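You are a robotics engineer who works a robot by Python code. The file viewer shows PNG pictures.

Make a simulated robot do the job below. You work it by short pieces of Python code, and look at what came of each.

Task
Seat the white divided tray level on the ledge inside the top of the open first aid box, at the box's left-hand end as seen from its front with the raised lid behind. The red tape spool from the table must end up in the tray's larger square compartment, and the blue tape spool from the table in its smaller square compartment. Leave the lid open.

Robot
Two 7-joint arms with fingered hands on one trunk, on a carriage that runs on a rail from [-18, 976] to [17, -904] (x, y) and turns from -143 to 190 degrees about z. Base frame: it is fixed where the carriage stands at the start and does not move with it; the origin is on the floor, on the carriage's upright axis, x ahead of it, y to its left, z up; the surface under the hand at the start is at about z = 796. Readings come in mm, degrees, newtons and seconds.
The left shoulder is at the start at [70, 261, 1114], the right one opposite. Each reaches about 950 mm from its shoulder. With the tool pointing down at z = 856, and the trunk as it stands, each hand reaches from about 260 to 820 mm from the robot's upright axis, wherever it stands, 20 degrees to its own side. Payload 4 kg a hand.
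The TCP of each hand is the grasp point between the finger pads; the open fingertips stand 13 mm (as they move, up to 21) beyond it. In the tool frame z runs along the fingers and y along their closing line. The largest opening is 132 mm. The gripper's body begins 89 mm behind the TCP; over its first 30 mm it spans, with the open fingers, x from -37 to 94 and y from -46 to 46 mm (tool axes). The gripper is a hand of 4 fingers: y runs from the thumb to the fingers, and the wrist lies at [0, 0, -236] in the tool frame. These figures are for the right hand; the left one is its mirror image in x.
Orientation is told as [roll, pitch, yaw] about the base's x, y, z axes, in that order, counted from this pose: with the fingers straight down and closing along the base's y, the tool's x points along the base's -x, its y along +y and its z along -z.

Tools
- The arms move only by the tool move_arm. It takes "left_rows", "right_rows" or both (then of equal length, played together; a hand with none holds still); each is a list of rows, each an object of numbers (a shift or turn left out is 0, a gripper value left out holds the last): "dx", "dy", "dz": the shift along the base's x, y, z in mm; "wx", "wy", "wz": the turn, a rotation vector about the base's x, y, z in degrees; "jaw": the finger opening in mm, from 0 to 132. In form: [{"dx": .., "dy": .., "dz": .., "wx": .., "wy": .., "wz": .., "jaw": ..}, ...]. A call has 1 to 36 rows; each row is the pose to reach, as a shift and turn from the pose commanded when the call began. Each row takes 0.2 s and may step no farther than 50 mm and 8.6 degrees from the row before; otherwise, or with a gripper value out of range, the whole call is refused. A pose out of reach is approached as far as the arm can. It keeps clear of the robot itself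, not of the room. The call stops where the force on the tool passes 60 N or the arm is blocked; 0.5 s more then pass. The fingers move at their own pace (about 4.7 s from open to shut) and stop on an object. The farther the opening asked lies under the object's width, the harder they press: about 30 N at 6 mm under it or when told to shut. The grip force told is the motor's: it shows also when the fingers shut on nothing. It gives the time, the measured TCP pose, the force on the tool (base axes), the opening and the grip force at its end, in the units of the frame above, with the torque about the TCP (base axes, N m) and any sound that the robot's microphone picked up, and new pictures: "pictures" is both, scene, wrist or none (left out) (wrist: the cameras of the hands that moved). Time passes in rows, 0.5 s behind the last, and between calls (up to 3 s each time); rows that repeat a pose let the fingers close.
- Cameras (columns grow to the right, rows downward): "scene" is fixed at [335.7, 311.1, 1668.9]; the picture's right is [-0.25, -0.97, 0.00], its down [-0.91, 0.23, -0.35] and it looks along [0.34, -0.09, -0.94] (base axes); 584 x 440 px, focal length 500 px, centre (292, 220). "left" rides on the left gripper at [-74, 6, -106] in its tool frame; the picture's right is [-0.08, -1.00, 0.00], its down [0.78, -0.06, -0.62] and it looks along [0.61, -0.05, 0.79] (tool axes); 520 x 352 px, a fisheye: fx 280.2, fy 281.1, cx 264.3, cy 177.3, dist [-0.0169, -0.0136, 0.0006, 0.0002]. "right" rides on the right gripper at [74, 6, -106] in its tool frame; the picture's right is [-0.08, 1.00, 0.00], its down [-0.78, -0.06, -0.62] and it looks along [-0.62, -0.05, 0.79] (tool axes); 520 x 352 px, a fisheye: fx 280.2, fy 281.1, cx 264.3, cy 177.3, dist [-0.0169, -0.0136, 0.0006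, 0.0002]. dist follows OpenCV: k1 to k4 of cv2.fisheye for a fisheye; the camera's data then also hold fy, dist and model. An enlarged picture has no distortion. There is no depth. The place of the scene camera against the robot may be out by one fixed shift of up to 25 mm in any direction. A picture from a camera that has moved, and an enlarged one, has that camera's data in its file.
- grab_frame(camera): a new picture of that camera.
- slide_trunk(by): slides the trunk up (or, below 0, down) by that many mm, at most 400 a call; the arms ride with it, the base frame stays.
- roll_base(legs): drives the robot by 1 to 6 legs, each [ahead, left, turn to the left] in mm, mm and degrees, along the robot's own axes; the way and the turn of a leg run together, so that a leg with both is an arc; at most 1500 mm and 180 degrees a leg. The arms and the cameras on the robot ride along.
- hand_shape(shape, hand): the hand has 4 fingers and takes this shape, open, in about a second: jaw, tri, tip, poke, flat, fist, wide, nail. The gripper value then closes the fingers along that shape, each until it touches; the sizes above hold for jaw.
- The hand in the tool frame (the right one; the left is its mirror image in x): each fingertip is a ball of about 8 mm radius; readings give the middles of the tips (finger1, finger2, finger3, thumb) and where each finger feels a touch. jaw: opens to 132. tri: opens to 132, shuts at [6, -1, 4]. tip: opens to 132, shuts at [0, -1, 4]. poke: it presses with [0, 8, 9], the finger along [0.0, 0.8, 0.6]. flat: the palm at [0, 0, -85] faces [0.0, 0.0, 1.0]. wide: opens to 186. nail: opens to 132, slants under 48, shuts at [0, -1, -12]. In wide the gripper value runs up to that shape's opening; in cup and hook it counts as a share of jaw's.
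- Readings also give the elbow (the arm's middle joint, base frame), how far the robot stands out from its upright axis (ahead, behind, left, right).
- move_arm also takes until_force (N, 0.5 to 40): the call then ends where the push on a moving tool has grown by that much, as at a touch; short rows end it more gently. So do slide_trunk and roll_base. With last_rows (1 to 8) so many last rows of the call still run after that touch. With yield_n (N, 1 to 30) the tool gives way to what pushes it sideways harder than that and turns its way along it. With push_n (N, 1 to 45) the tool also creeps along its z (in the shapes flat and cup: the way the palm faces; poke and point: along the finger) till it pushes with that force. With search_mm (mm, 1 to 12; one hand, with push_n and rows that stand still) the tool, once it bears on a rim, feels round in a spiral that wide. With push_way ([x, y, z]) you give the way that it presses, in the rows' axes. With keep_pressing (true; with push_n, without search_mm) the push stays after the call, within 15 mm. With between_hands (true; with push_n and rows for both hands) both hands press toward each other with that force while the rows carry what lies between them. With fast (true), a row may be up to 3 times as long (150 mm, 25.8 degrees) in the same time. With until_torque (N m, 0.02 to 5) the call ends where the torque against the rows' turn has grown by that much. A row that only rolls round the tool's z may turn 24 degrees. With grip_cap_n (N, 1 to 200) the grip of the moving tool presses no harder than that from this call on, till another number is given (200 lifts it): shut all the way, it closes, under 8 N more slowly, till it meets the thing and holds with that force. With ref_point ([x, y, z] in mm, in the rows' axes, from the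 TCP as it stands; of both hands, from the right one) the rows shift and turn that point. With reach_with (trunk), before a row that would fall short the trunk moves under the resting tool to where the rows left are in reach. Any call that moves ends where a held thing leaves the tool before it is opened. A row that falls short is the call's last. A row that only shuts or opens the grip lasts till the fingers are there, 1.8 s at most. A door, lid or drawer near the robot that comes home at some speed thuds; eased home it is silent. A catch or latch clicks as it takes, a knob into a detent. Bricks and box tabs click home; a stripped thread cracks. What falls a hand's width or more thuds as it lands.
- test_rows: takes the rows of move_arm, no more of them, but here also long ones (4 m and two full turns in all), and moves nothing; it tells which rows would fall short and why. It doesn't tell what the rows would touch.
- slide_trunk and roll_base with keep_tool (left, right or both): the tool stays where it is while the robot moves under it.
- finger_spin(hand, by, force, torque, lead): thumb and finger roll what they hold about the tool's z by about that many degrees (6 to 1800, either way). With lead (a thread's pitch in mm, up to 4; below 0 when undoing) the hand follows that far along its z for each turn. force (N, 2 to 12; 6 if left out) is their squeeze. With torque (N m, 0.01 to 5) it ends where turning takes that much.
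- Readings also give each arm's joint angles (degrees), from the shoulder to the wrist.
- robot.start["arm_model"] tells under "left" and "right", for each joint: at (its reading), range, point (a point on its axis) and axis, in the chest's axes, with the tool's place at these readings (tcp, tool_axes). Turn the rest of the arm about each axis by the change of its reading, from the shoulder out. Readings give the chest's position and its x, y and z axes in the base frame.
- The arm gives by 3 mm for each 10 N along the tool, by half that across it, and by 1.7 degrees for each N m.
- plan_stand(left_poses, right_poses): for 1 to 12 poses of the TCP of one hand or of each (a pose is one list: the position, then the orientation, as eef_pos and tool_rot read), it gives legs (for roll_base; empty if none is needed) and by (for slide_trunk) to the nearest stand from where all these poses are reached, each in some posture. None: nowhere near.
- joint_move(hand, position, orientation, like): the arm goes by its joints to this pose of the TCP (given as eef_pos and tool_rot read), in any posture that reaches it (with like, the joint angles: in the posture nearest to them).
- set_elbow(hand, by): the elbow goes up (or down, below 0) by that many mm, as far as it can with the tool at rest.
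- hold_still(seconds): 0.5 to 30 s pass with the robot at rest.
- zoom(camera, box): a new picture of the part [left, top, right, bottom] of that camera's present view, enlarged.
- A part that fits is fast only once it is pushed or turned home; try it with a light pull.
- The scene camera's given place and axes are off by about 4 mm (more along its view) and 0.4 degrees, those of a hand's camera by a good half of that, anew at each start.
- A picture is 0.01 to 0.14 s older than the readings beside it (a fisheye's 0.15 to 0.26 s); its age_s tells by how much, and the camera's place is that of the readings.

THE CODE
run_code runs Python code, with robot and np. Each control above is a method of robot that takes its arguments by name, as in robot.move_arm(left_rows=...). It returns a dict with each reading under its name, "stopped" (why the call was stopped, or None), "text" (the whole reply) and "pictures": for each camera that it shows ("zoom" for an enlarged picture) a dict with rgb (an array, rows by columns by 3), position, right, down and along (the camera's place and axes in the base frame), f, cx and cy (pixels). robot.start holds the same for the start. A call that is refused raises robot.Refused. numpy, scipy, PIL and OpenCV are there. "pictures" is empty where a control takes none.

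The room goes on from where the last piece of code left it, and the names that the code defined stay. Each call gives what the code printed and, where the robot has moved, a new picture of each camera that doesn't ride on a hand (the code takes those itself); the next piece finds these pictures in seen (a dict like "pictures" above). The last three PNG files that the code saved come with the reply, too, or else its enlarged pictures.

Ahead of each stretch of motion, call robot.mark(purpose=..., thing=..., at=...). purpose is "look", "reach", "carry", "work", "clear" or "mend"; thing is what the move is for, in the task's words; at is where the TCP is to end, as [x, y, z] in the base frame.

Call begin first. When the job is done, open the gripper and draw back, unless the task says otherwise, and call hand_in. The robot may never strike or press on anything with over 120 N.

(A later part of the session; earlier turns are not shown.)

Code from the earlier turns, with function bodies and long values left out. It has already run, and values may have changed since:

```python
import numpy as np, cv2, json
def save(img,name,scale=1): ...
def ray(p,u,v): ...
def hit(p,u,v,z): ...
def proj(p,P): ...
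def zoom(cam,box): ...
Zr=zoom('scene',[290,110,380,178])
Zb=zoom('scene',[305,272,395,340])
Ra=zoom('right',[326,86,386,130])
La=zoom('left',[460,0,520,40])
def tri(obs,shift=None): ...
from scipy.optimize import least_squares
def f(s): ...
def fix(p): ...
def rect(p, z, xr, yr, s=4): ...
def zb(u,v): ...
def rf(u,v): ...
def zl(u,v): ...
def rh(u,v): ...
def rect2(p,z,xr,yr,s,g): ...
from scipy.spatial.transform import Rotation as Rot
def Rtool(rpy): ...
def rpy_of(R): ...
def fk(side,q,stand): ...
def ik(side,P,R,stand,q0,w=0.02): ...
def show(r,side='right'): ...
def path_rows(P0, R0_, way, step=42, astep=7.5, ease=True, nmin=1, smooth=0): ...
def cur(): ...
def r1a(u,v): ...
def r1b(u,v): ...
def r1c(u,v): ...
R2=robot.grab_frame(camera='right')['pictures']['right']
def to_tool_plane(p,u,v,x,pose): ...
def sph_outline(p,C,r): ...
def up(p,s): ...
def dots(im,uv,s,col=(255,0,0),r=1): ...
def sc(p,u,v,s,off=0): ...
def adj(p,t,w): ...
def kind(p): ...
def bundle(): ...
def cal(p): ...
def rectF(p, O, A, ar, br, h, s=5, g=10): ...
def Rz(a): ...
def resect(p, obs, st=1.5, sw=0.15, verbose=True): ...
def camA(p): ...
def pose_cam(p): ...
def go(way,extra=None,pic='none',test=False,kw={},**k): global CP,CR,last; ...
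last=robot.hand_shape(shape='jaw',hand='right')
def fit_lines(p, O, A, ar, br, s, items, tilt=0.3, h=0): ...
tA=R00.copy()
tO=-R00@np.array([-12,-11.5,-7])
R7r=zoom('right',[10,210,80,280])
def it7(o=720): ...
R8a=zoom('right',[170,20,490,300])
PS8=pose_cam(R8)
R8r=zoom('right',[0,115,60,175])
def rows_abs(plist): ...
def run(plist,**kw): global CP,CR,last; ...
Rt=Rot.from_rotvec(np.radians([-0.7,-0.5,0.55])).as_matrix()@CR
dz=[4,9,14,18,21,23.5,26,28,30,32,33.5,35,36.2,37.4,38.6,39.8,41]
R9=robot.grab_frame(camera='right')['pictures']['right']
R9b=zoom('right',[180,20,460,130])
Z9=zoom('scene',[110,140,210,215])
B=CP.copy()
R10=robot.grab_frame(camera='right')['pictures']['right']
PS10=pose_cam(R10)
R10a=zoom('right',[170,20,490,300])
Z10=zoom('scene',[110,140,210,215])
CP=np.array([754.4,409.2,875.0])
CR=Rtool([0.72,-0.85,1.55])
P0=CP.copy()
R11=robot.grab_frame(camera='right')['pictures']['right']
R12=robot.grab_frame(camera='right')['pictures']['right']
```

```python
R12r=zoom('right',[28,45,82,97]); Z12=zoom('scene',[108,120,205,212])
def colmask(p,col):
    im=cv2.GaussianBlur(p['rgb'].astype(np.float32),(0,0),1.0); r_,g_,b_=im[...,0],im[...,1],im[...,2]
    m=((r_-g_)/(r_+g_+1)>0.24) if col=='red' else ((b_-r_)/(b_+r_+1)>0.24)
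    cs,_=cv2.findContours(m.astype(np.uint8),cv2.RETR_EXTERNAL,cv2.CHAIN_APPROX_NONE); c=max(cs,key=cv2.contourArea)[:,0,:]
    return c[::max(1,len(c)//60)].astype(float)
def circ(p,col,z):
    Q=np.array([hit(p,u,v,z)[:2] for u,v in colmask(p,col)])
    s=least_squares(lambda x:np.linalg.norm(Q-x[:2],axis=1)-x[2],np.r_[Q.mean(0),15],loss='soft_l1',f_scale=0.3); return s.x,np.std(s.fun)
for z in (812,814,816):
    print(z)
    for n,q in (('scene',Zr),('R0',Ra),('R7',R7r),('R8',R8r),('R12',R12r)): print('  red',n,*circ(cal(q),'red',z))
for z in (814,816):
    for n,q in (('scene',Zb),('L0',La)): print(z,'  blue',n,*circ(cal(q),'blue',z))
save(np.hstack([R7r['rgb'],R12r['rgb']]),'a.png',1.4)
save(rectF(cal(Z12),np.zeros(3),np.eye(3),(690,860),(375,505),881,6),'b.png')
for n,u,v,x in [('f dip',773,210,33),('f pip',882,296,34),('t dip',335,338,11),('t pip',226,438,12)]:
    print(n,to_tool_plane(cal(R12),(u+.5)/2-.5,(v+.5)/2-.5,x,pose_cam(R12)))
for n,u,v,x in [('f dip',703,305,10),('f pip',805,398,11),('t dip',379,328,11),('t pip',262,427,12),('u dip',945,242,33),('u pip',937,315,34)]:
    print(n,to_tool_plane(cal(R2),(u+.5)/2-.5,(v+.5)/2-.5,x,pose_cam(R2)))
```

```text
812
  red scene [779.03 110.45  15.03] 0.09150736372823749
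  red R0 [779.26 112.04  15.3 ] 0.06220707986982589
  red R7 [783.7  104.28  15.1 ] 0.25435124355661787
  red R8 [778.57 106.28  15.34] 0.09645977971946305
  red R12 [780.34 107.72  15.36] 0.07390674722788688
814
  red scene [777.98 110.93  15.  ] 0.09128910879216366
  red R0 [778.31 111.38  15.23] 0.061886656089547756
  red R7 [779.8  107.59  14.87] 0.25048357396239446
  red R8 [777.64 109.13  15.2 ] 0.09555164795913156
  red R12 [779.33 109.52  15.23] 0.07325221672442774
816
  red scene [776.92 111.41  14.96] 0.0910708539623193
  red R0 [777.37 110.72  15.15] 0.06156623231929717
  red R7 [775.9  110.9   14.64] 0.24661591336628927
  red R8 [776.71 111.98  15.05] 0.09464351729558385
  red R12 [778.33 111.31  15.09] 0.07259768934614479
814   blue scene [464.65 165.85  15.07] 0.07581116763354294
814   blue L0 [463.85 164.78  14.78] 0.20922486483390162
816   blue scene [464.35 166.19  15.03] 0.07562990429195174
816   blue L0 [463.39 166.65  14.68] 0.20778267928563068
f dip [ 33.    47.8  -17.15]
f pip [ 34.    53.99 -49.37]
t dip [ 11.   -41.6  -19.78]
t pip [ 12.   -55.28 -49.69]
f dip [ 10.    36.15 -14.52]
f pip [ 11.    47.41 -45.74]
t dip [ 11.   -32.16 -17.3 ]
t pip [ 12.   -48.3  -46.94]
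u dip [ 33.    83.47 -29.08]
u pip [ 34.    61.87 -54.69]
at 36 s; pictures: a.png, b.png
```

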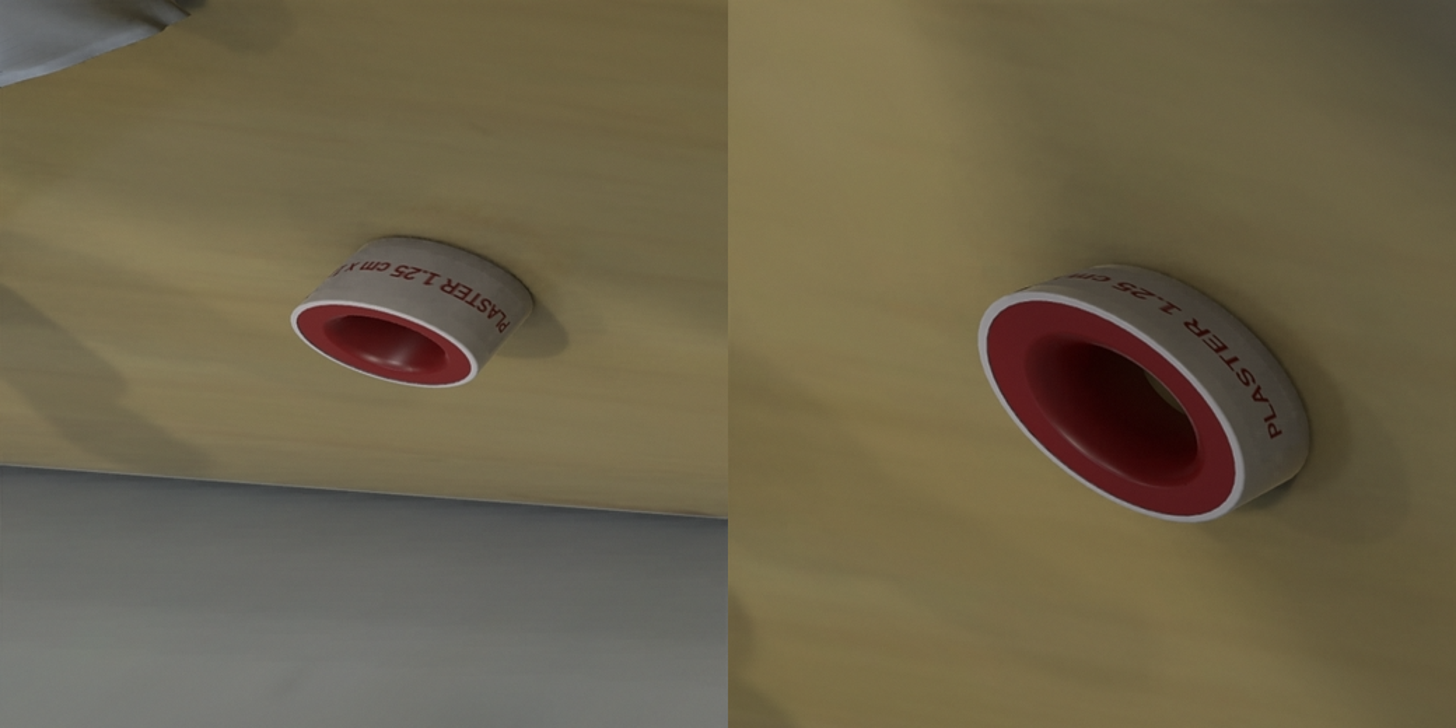

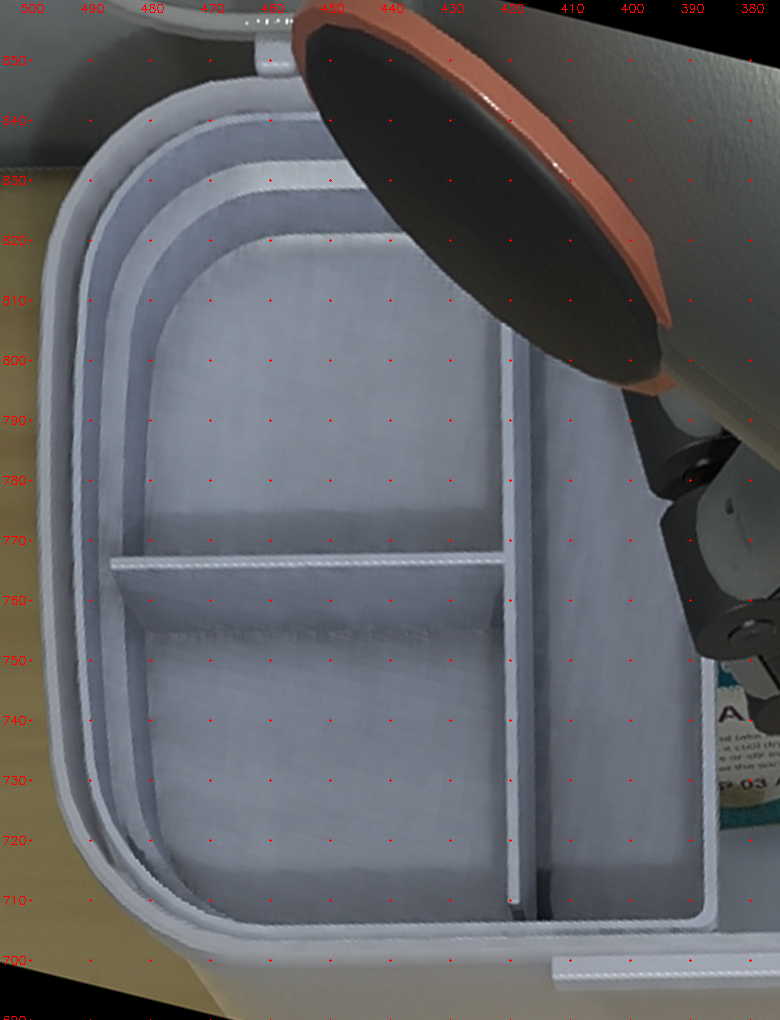

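```python
TO=np.array([766.3,421.0,881.6]); TA=Rz(0.8)
def outline(a0,a1,b1,r,b0=-32):
    pts=[(a0,b) for b in np.arange(b0,b1-r,1)]+[(a1,b) for b in np.arange(b0,b1-r,1)]+[(a,b1) for a in np.arange(a0+r,a1-r,1)]
    for t in np.linspace(0,np.pi/2,40): pts+=[(a0+r-r*np.cos(t),b1-1-r+r*np.sin(t)),(a1-r+r*np.cos(t),b1-1-r+r*np.sin(t))]
    return np.array(pts)
W=[]
for o_,hs in ((outline(-56.7,67.4,66.2,24),np.arange(-19,-7.5,1)),(outline(-61.4,72.1,70.8,28),np.arange(-8,0.5,1)),(outline(-65,76,75,30,-120),np.arange(0,6.5,1)),(outline(-68,79,78,33,-120),np.arange(-10,6.5,1)),
   (np.array([(s,b) for s in (-1,1) for b in np.arange(0,66.5,1)]+[(a,s) for s in (-1,1) for a in np.arange(-57,67.5,1)]),np.arange(-19,0.5,1))):
    for h in hs: W.append(np.c_[o_,np.full(len(o_),h)])
W=np.vstack(W)@TA.T+TO
def caps(j):
    k=(j-26)/28
    ft=[0,j/2+8.4,5.2]; fd=[0,36.2+11.6*k,-14.5-2.6*k]; fp=[0,47.4+6.6*k,-45.7-3.6*k]
    tt=[0,-j/2-9.6,4]; td=[0,-32.2-9.4*k,-17.3-2.5*k]; tp=[0,-48.3-7*k,-47-2.7*k]
    c=[(ft,fd,8),(fd,fp,9.5),(tt,td,9),(td,tp,10.5)]
    for s in (-23,23): c+=[([s,97,-7],[s,82,-28],8),([s,82,-28],[s,62,-54],9.5)]
    return c
def clear(P,R,j):
    Q=(W-P)@R; out=[]
    for a,b,r_ in caps(j):
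        a=np.array(a,float);b=np.array(b,float); t=np.clip((Q-a)@(b-a)/((b-a)@(b-a)),0,1); out.append(np.linalg.norm(Q-a-t[:,None]*(b-a),axis=1).min()-r_)
    return np.array(out)
from scipy.optimize import minimize
for n,x0,p_ in (('red',[802,454,45],-16),('blue',[733,454,-38],0),('blue',[735,458,142],0)):
    s=minimize(lambda x:-clear(np.array([x[0],x[1],877.8]),Rtool([0,p_,x[2]]),39).min(),x0,method='Nelder-Mead',options=dict(initial_simplex=np.array(x0)+np.vstack([np.zeros(3),2*np.eye(3)]),xatol=.05,fatol=.01))
    print(n,s.x,clear(np.array([s.x[0],s.x[1],877.8]),Rtool([0,p_,s.x[2]]),39))
    if n=='red': RP=s.x
Rred=Rtool([0,-16,RP[2]])
Sred=np.array([777.6,110.9,798.1+10.8]); Gred=Sred-Rred@np.array([0,-0.3,4.5]); print(Gred)
robot.mark(purpose='reach',thing='red tape spool',at=Gred.round(1).tolist())
last=robot.hand_shape(shape='tip',hand='right')
Hh=Gred-Rred[:,2]*32
go([(np.array([756,165,925]),Rtool([0,-13,36]),50),(Hh-Rred[:,2]*30,Rred,50),(Hh,Rred,50)],step=20,smooth=2,extra=[{}])
R13=robot.grab_frame(camera='right')['pictures']['right']; save(R13['rgb'],'a.png',2); PS13=pose_cam(R13); print(PS13[0],rpy_of(PS13[1]))
u,v=proj(cal(R13),Sred)[0]; R13r=zoom('right',[int(u-55),int(v-55),int(u+55),int(v+55)])
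for z in (814,815.4,817): print(z,circ(cal(R13r),'red',z))
```

```text
red [801.73 457.04  41.53] [-0.09  2.52 -0.08  3.88 29.33 27.85 -0.08  1.4 ]
blue [735.78 455.59 -37.04] [-0.32 -0.22 -0.31  4.74  7.62 10.25 32.24 30.62]
blue [735.64 455.84 139.39] [-0.97 -0.09 -0.97  4.55 30.21 28.77 -0.98  8.73]
[776.47 110.3  813.23]
17 rows; stopped: None | cmd [769.87 104.45 843.99] [ -0.   -16.    41.53] heard None
time_s: 40.4
right_eef_pos: [770.3, 102.3, 843.2]
right_tool_rot: [-0.2, -16.0, 41.7]
right_contact_force: [0.1, -0.2, 0.7]
right_moment: [0.0, 0.0, 0.0]
right_width: 50.1
right_gripper_force: 0.1
right_shape: tip
right_fingertips: [[23.1, 103.3, -11.7], [0.5, 33.2, 5.3], [-22.9, 99.2, -9.0], [0.1, -34.7, 3.5]]
right_joint angles: [78.7, 59.2, -78.6, 74.9, 88.0, -74.7, -105.4]
chest position: [-9.6, 493.2, 1114.9]
[770.69 103.56 844.01] [ -0.23 -16.04  41.71]
814 (array([776.6 , 111.77,  15.45]), np.float64(0.057267754037098224))
815.4 (array([775.56, 110.9 ,  15.26]), np.float64(0.056574035599644336))
817 (array([774.37, 109.89,  15.04]), np.float64(0.05578121551937216))
at 40 s; pictures: scene, a.png
```

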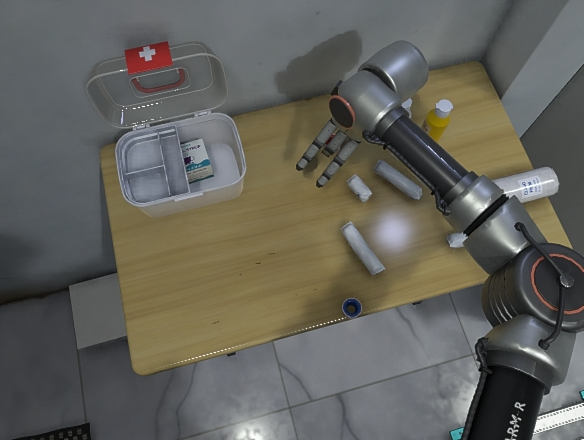

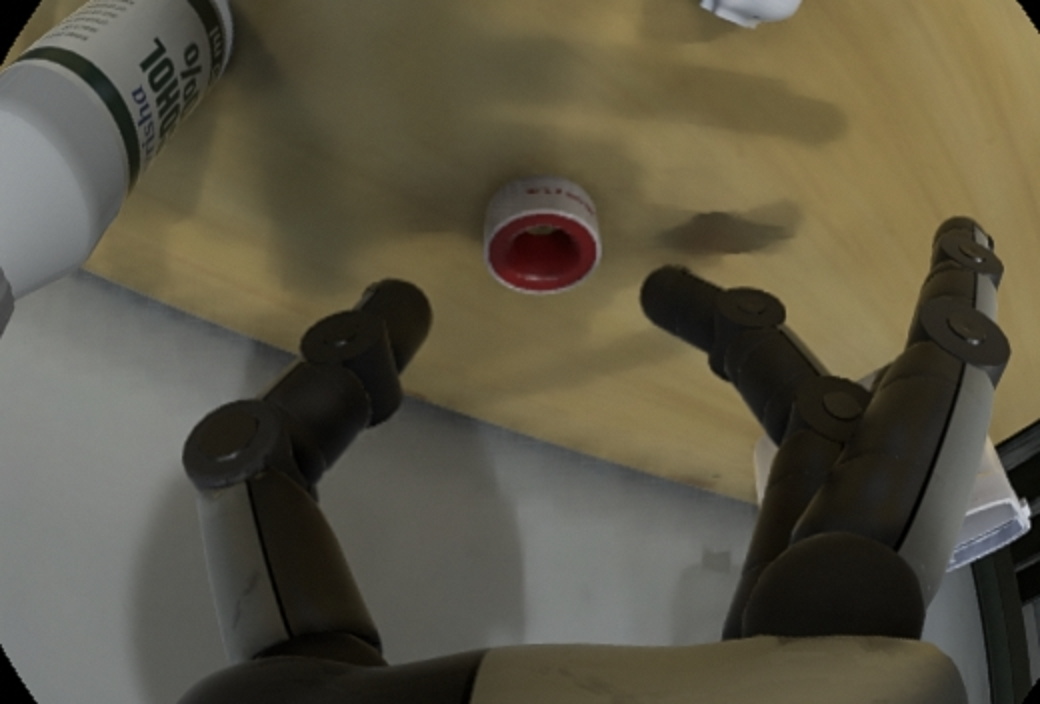

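```python
def opt(x0,r_,p_,z,j=38):
    s=minimize(lambda x:-clear(np.array([x[0],x[1],z]),Rtool([r_,p_,x[2]]),j).min(),x0,method='Nelder-Mead',options=dict(initial_simplex=np.array(x0)+np.vstack([np.zeros(3),2*np.eye(3)]),xatol=.05,fatol=.01))
    print(s.x,clear(np.array([s.x[0],s.x[1],z]),Rtool([r_,p_,s.x[2]]),j)); return s.x
RP=opt([802,456,42],3,-16,878.8); opt([735,455,-38],3,0,878.8)
Rred=Rtool([3,-16,41.5])
Sred=np.array([775.5,111.8,798.1+11.2]); Gred=Sred-Rred@np.array([0,-0.5,4.5]); print(Gred)
robot.mark(purpose='reach',thing='red tape spool',at=Gred.round(1).tolist())
go([(Gred,Rred,44)],step=8)
if last['stopped'] is None and np.linalg.norm(last['right_contact_force'])<4:
    run([(CP,CR,0)]*2,grip_cap_n=8)
R14=robot.grab_frame(camera='right')['pictures']['right']; save(R14['rgb'],'a.png',2); PS14=pose_cam(R14); print(PS14[0],rpy_of(PS14[1]))
R14r=zoom('right',[200,85,335,220]); save(R14r['rgb'],'b.png',1.5)
c=circ(cal(R14r),'red',815.4)[0]; print(c,'spool centre in tool',PS14[1].T@(np.r_[c[:2],809.3]-PS14[0]))
```

```text
[800.86 457.67  43.36] [ 1.08  5.12  1.09  3.36 30.43 29.36  1.1   6.42]
[736.38 455.61 -38.34] [ 0.02  3.    0.02  3.84  8.54 14.46 33.18 31.74]
[774.39 111.17 813.64]
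5 rows; stopped: None | cmd [774.39 111.17 813.64] [  3.  -16.   41.5] heard None
time_s: 41.6
right_eef_pos: [774.3, 111.4, 813.8]
right_tool_rot: [2.7, -15.8, 41.4]
right_contact_force: [-0.2, 0.8, 0.2]
right_moment: [-0.04, -0.03, 0.0]
right_width: 43.8
right_gripper_force: 0.1
right_shape: tip
right_fingertips: [[23.1, 103.3, -11.7], [0.1, 28.8, 5.3], [-23.0, 99.0, -8.7], [0.4, -32.5, 3.8]]
right_joint angles: [77.3, 56.5, -79.8, 69.8, 91.0, -72.7, -108.5]
chest position: [-9.6, 493.2, 1115.4]
stopped: None | cmd [774.39 111.17 813.64] [  3.  -16.   41.5] heard None
time_s: 43.3
right_eef_pos: [774.3, 111.1, 814.0]
right_tool_rot: [2.5, -15.9, 41.4]
right_contact_force: [-0.2, 0.9, -0.1]
right_mean force: [-0.09, -0.21, 0.07]
right_moment: [0.04, 0.03, 0.01]
right_width: 29.0
right_gripper_force: 8.0
right_shape: tip
right_fingertips: [[22.4, 89.5, -2.4], [0.6, 22.5, 4.8], [-22.9, 90.3, -2.3], [0.3, -24.4, 2.4]]
right_touch: [-, [-0.9, 16.0, 5.4], -, [1.1, -17.8, 2.9]]
right_joint angles: [77.3, 56.5, -79.8, 69.9, 91.0, -72.7, -108.5]
chest position: [-9.5, 493.2, 1115.4]
[774.3  110.38 813.43] [  2.76 -15.93  41.29]
[774.04 110.59  15.31] spool centre in tool [1.19 0.14 3.97]
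at 43 s; pictures: scene, a.png, b.png
```

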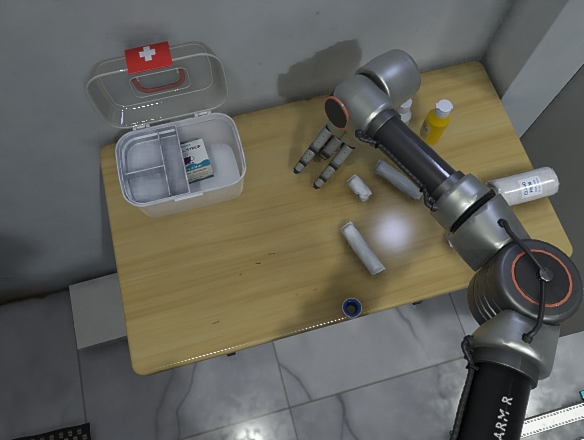

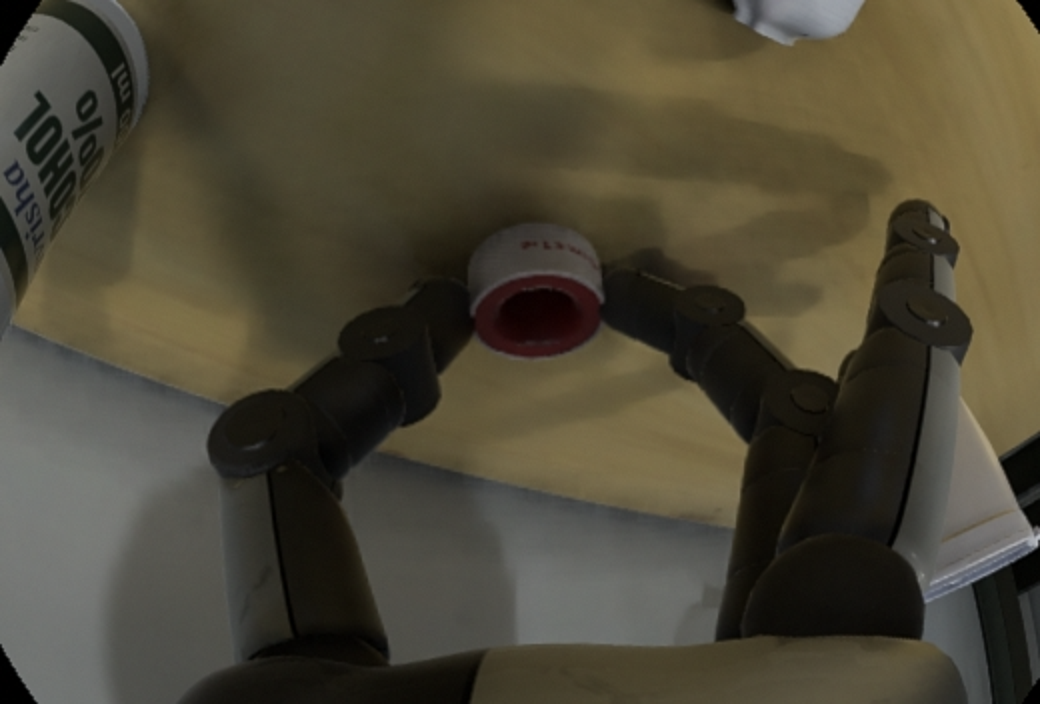

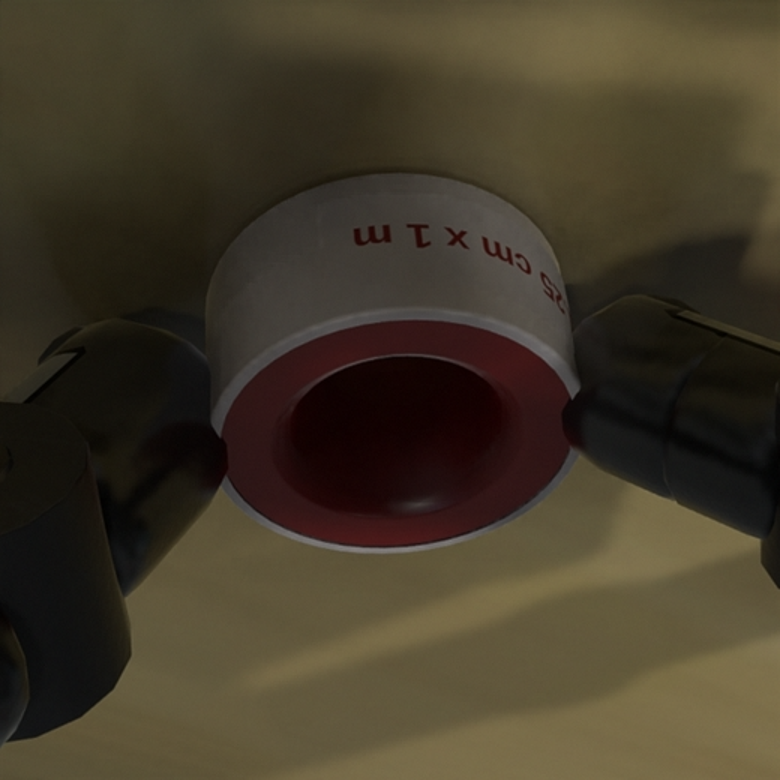

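```python
robot.mark(purpose='carry',thing='red tape spool',at=[800.9,457.7,878.5])
go([(CP+[0,0,28],CR,None)],step=7,extra=[{}])
R15r=zoom('right',[200,85,335,220]); save(np.hstack([R14r['rgb'],R15r['rgb']])*1.0*1.6,'b.png',1.5)
```

```text
6 rows; stopped: None | cmd [774.39 111.17 841.64] [  3.  -16.   41.5] heard None
time_s: 44.7
right_eef_pos: [773.5, 111.5, 841.9]
right_tool_rot: [2.5, -15.9, 41.4]
right_contact_force: [-0.2, 0.3, -0.8]
right_moment: [-0.01, 0.0, 0.03]
right_width: 28.9
right_gripper_force: 8.5
right_shape: tip
right_fingertips: [[22.6, 83.9, 1.3], [0.6, 22.5, 4.8], [-22.8, 83.8, 1.8], [0.3, -24.4, 2.4]]
right_touch: [-, [0.1, 16.3, 4.7], -, [0.7, -16.1, 2.6]]
right_joint angles: [79.4, 57.1, -78.8, 70.9, 91.0, -75.8, -107.7]
chest position: [-9.6, 493.2, 1115.4]
at 45 s; pictures: scene, b.png
```

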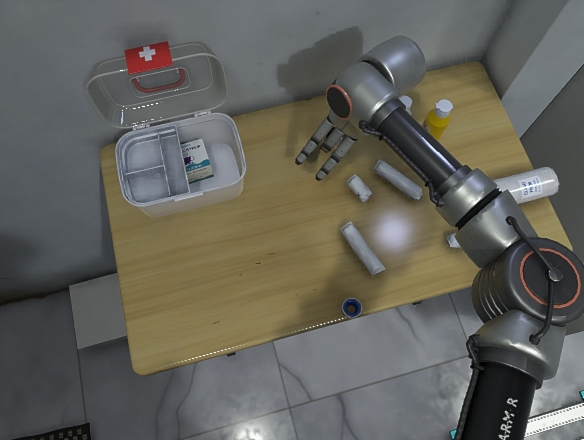

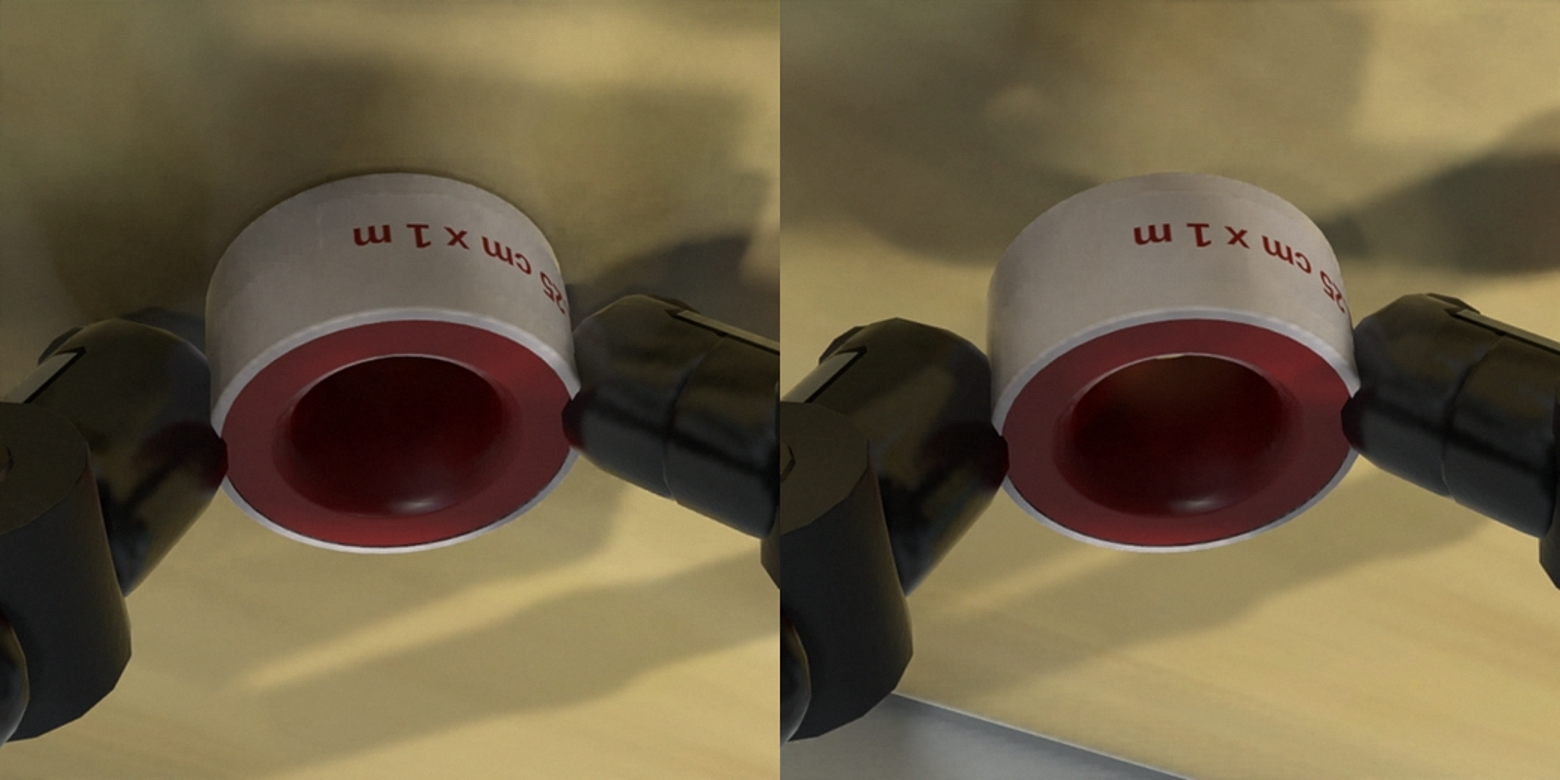

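```python
IDLE=[75,4.5]
def caps(j):
    k=(j-26)/28
    ft=[0,j/2+8.4,5.0]; fd=[0,36.2+11.6*k,-14.5-2.6*k]; fp=[0,47.4+6.6*k,-45.7-3.6*k]
    tt=[0,-j/2-9.6,3.3]; td=[0,-32.2-9.4*k,-17.3-2.5*k]; tp=[0,-48.3-7*k,-47-2.7*k]
    c=[(ft,fd,8),(fd,fp,9.5),(tt,td,9),(td,tp,10.5)]
    m=(99.5-IDLE[0])/25
    for s in (-23,23): c+=[([s,*IDLE],[s,83.5-13*m,-29+9*m],8),([s,83.5-13*m,-29+9*m],[s,62-5*m,-54+3*m],9.5)]
    return c
for IDLE in ([84,1.5],[75,4.5],[68,7]):
    for z in (878.5,881.5): print(IDLE,z,end=' '); opt([800,456,30],3,-16,z,j=36)
Rr2=Rtool([3,-16,31])
Pp=np.array([799,457,878.5]); Hh=Pp-Rr2[:,2]*38
go([(np.array([768,135,915]),Rtool([3,-16,39]),None),(np.array([764,190,935]),Rtool([3,-16,37]),None),(np.array([775,420,935]),Rr2,None),(Hh,Rr2,None)],step=28,smooth=1,extra=[{}])
R16=robot.grab_frame(camera='right')['pictures']['right']; save(R16['rgb'],'a.png',2); PS16=pose_cam(R16); print(PS16[0],rpy_of(PS16[1]))
R16a=zoom('right',[130,0,400,230]); save(rectF(cal(R16a),TO,TA,(-70,85),(-40,85),0,6),'b.png')
```

```text
[84, 1.5] 878.5 [796.73 457.81  35.23] [-0.65  2.21 -0.65  2.38 27.39 26.87 -0.63  1.69]
[84, 1.5] 881.5 [796.3  457.67  35.23] [ 0.65  4.46  0.64  5.3  28.63 28.79  0.64  4.61]
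[75, 4.5] 878.5 [800.02 457.89  31.01] [-1.64  0.87 -1.64  2.19 23.55 23.71 -1.64 -0.93]
[75, 4.5] 881.5 [800.8  457.86  30.66] [-0.34  3.21 -0.34  5.15 24.61 25.68 -0.34  1.91]
[68, 7] 878.5 [799.01 457.92  27.28] [-2.4  -0.08 -2.4   2.11 19.97 20.96 -1.92 -2.38]
[68, 7] 881.5 [800.43 457.97  26.98] [-1.02  2.44 -1.01  5.1  20.68 22.87 -1.01  0.12]
17 rows; stopped: None | cmd [791.06 449.91 914.98] [  3. -16.  31.] heard None
time_s: 48.5
right_eef_pos: [791.4, 448.3, 915.4]
right_tool_rot: [2.7, -16.2, 31.1]
right_contact_force: [-0.1, -0.6, -0.2]
right_moment: [0.0, -0.04, 0.02]
right_width: 28.9
right_gripper_force: 7.8
right_shape: tip
right_fingertips: [[22.6, 83.9, 1.3], [0.5, 20.8, 5.6], [-22.8, 83.8, 1.8], [0.3, -24.4, 2.4]]
right_touch: [-, [-1.0, 15.3, 5.0], -, [0.8, -16.7, 3.2]]
right_joint angles: [88.1, 27.0, -82.8, 72.1, 82.0, -79.8, -64.8]
chest position: [-9.7, 492.8, 1114.5]
[791.12 447.19 913.44] [  2.89 -16.1   31.07]
at 48 s; pictures: scene, a.png, b.png
```

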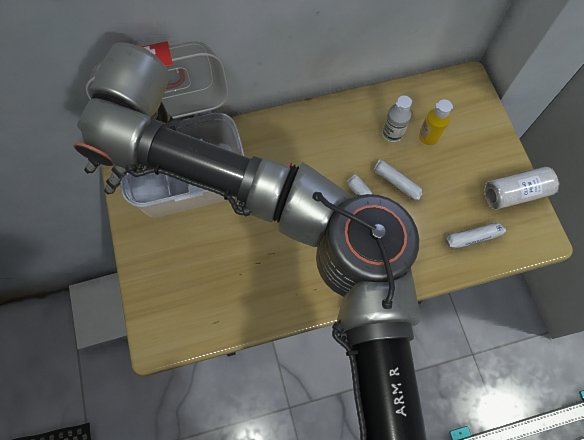

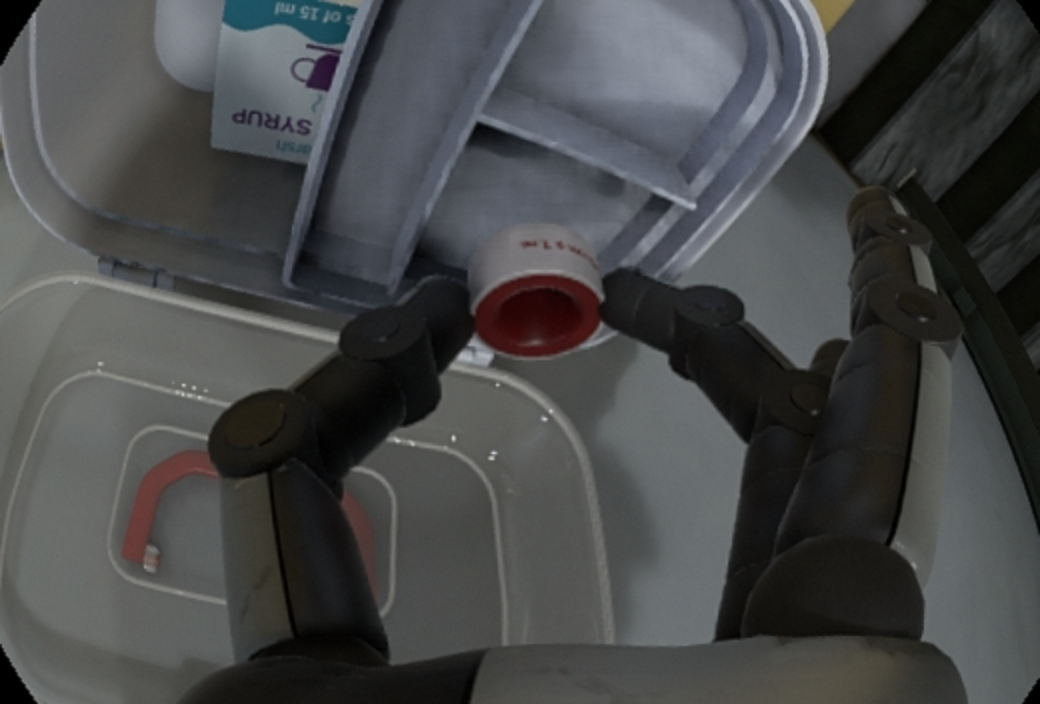

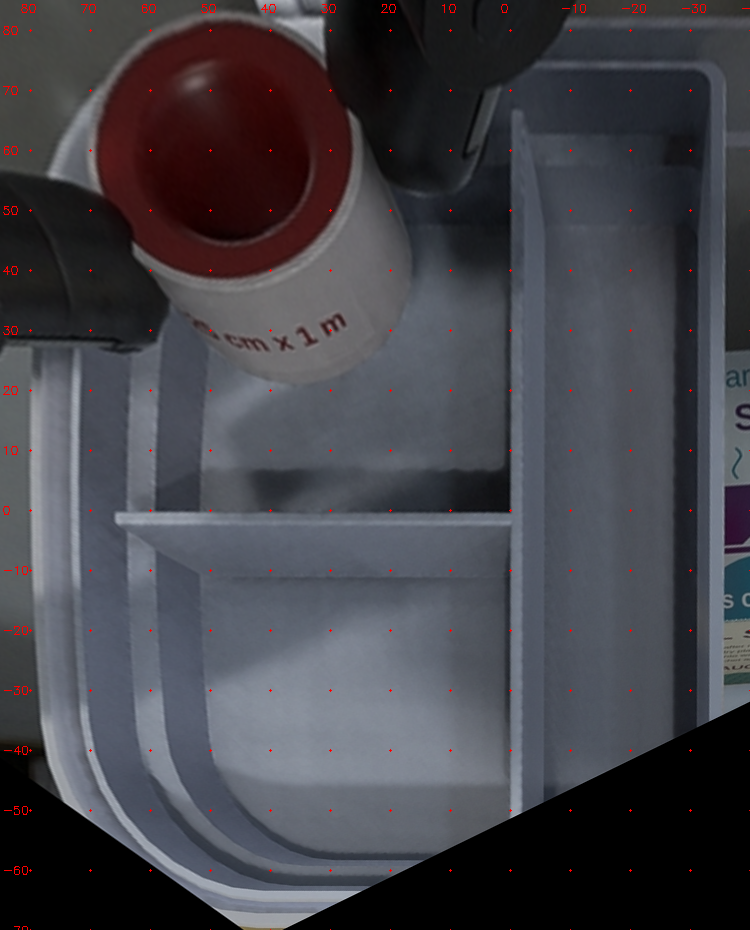

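```python
Rr3=Rtool([3,-16,34.5]); Pp=np.array([796.0,459.0,879.0])
robot.mark(purpose='carry',thing='red tape spool',at=Pp.tolist())
P0=CP.copy()
pl=[(P0*0.6+np.r_[Pp[:2],908]*0.4,Rtool([3,-16,32.5]),None),(np.r_[Pp[:2]-[1,1.5],907],Rr3,None)]+[(np.r_[Pp[:2],z],Rr3,None) for z in (902,897,892,888,885,882.5,880.5,879,879)]
run(pl,until_force=2.5)
R17=robot.grab_frame(camera='right')['pictures']['right']; save(R17['rgb'],'a.png',2); PS17=pose_cam(R17); print(PS17[0],rpy_of(PS17[1]))
R17a=zoom('right',[160,50,380,250]); save(R17a['rgb'],'b.png',2)
```

```text
stopped: None | cmd [796. 459. 879.] [  3.  -16.   34.5] heard None
time_s: 50.9
right_eef_pos: [795.8, 459.1, 879.1]
right_tool_rot: [2.8, -16.1, 34.6]
right_contact_force: [0.4, -0.1, -0.8]
right_moment: [0.03, 0.01, -0.02]
right_width: 28.8
right_gripper_force: 8.2
right_shape: tip
right_fingertips: [[22.6, 83.9, 1.3], [0.5, 20.8, 5.6], [-22.8, 83.8, 1.8], [0.3, -24.4, 2.4]]
right_touch: [-, [-0.5, 16.9, 4.8], -, [0.4, -16.9, 3.9]]
right_joint angles: [85.2, 25.0, -83.0, 68.9, 81.0, -77.0, -69.4]
chest position: [-9.5, 493.0, 1114.5]
[795.72 458.62 878.86] [  2.82 -16.23  34.4 ]
at 51 s; pictures: scene, a.png, b.png
```

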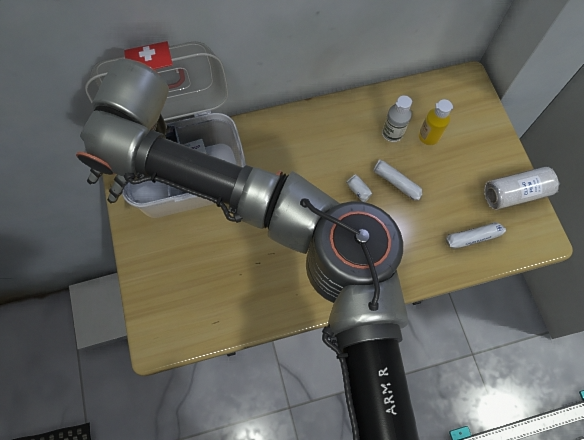

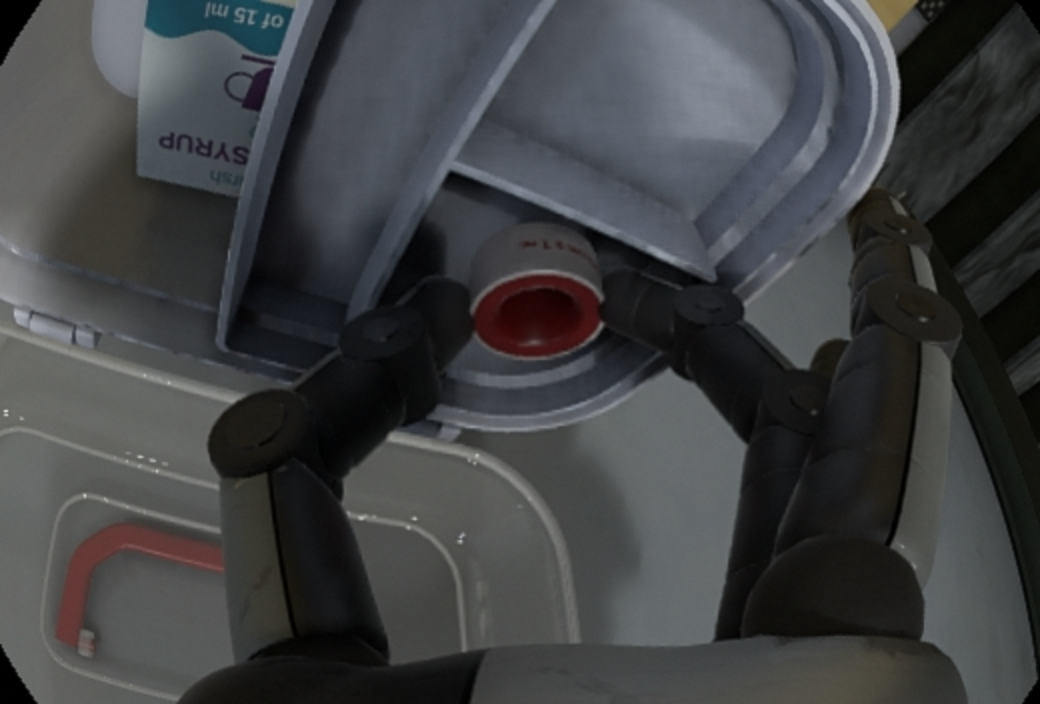

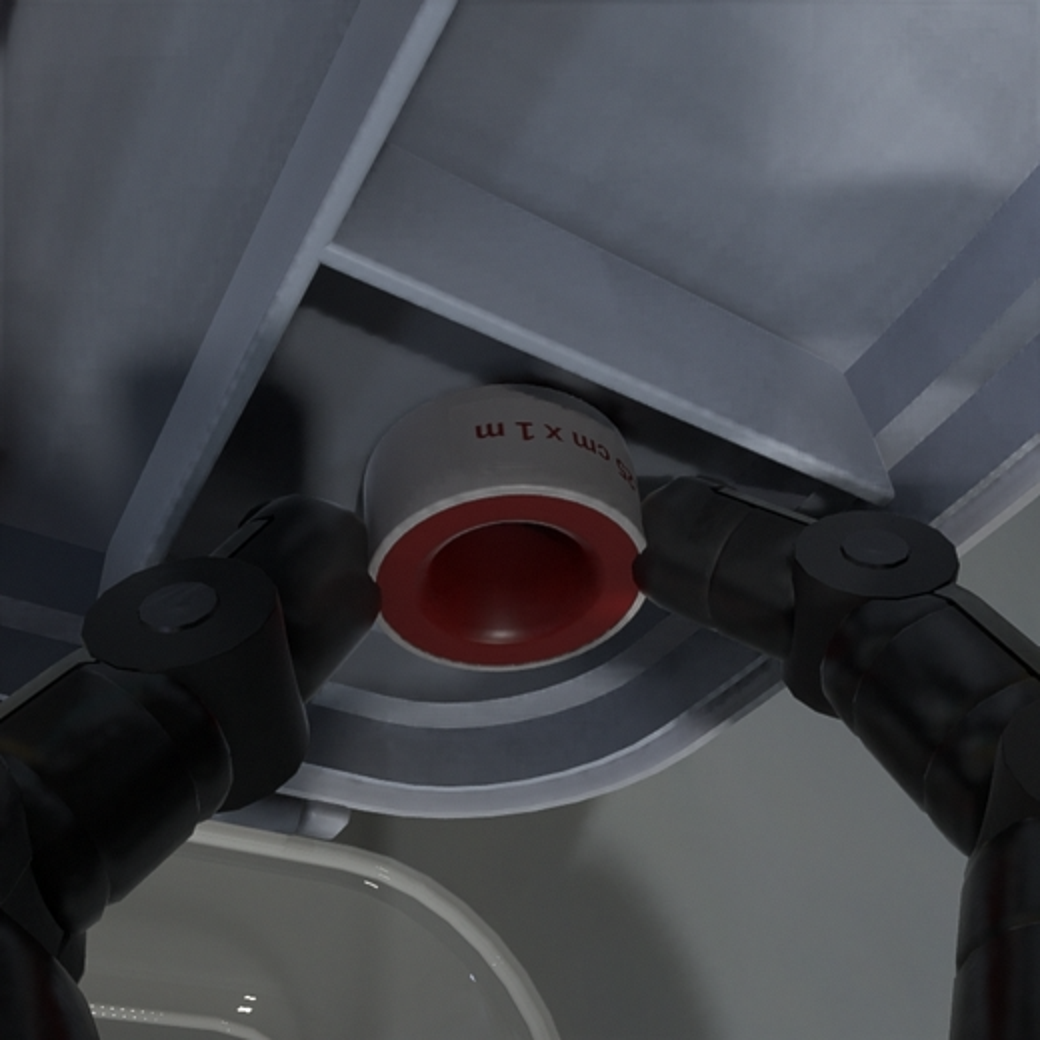

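```python
robot.mark(purpose='clear',thing='red tape spool',at=[775,440,930])
run([(CP+[0,0,-0.7],CR,None),(CP+[0,0,-0.7],CR,37)])
P0=CP.copy()
if last['right_width']>34:
    go([(P0+[0,0,20],CR,None),(P0+[-6,-5,38],CR,None),(np.array([770,436,934]),Rtool([3,-14,30]),46)],step=12,smooth=1)
R18=robot.grab_frame(camera='right')['pictures']['right']; save(R18['rgb'],'a.png',2)
IDLE=[84,1.5]
for r_,p_ in ((3,0),(3,-8),(3,-14),(5,-8)):
    print(r_,p_,end=' '); opt([736,456,-36],r_,p_,878.5,j=36)
for p_,yw in ((0,-35),(-8,-35),(-8,0)):
    Rb_=Rtool([3,p_,yw])
    go([(np.array([640,320,935]),Rtool([3,-10,0]),None),(np.array([470,172,880]),Rb_,None),(np.array([464,166,813]),Rb_,None)],test=True)
```

```text
stopped: None | cmd [796.  459.  878.3] [  3.  -16.   34.5] heard None
time_s: 52.6
right_eef_pos: [794.1, 459.9, 880.2]
right_tool_rot: [2.7, -16.1, 34.6]
right_contact_force: [0.2, -0.7, 3.5]
right_moment: [-0.01, 0.01, 0.08]
right_width: 36.1
right_gripper_force: 0.1
right_shape: tip
right_fingertips: [[23.0, 86.7, -0.1], [-0.3, 24.4, 4.6], [-23.2, 84.1, 1.7], [0.3, -27.5, 2.7]]
right_touch: [-, [-2.2, 39.3, -0.8], -, [6.2, -38.3, -4.6]]
right_joint angles: [85.1, 24.8, -83.0, 68.7, 81.0, -76.9, -69.6]
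chest position: [-9.9, 493.1, 1114.5]
7 rows; stopped: None | cmd [770. 436. 934.] [  3. -14.  30.] heard None
time_s: 54.4
right_eef_pos: [769.2, 436.4, 934.3]
right_tool_rot: [3.1, -14.2, 30.2]
right_contact_force: [-0.2, 0.2, -0.5]
right_moment: [0.0, 0.0, 0.01]
right_width: 45.0
right_gripper_force: 0.0
right_shape: tip
right_fingertips: [[23.6, 101.7, -11.6], [-0.6, 30.8, 4.6], [-23.1, 98.4, -8.5], [-0.2, -31.8, 2.5]]
right_joint angles: [89.8, 29.9, -82.3, 77.4, 84.0, -83.4, -61.6]
chest position: [-9.1, 492.0, 1112.8]
3 0 [736.52 456.45 -36.13] [ 0.71  1.84  0.71  3.89  0.73  9.03 27.03 26.4 ]
3 -8 [736.25 456.13 -37.03] [ 1.28  1.18  1.18  2.81  1.18 12.13 26.91 26.1 ]
3 -14 [737.1  455.32 -37.58] [ 1.06  0.87  0.87  2.02  0.87 14.04 26.31 25.36]
5 -8 [736.89 456.69 -37.6 ] [ 1.34  2.28  1.36  2.34  1.77 14.52 27.48 27.  ]
13 every row is in reach
right fingertips at the last pose, as now bent (base frame): [[503.0, 262.0, 830.0], [482.0, 192.0, 809.0], [539.0, 233.0, 826.0], [446.0, 140.0, 808.0]]
13 right hand would fall short: row 11, 12, 13 (row 11: joint 4 at its end (1 is at the shoulder); short by 22.0 mm and 3.0 degrees; another posture of the arm reaches the last pose; with reach_with the robot looks for a place from which the rows are in reach)
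right fingertips at the last pose, as now bent (base frame): [[501.0, 263.0, 827.0], [482.0, 191.0, 810.0], [537.0, 234.0, 829.0], [446.0, 139.0, 808.0]]
13 right hand would fall short: row 11 (row 11: joint 4 at its end (1 is at the shoulder); short by 12.0 mm and 0.0 degrees; another posture of the arm reaches the last pose; with reach_with the robot looks for a place from which the rows are in reach)
right fingertips at the last pose, as now bent (base frame): [[439.0, 267.0, 827.0], [464.0, 197.0, 810.0], [485.0, 263.0, 829.0], [465.0, 134.0, 808.0]]
at 54 s; pictures: scene, a.png
```

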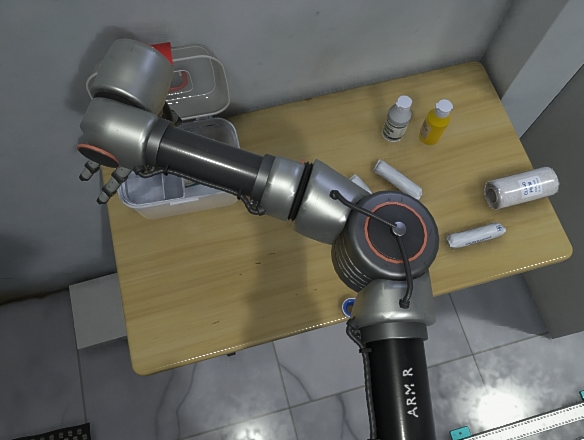

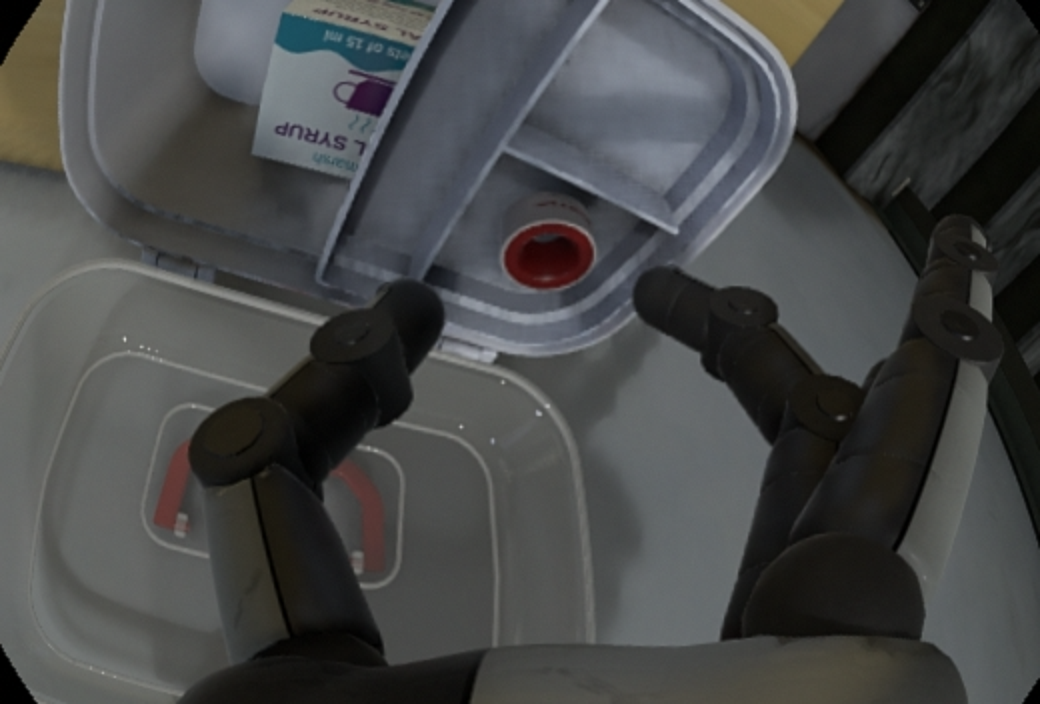

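```python
Z18=zoom('scene',[80,35,260,228]); save(Z18['rgb'],'a.png',2)
R18a=zoom('right',[130,0,410,200])
save(rectF(cal(R18a),TO,TA,(-85,95),(-60,95),0,5),'b.png')
save(rectF(cal(R17a),TO,TA,(-85,95),(-60,95),0,5),'c.png')
```

```text
at 54 s; pictures: a.png, b.png, c.png
```

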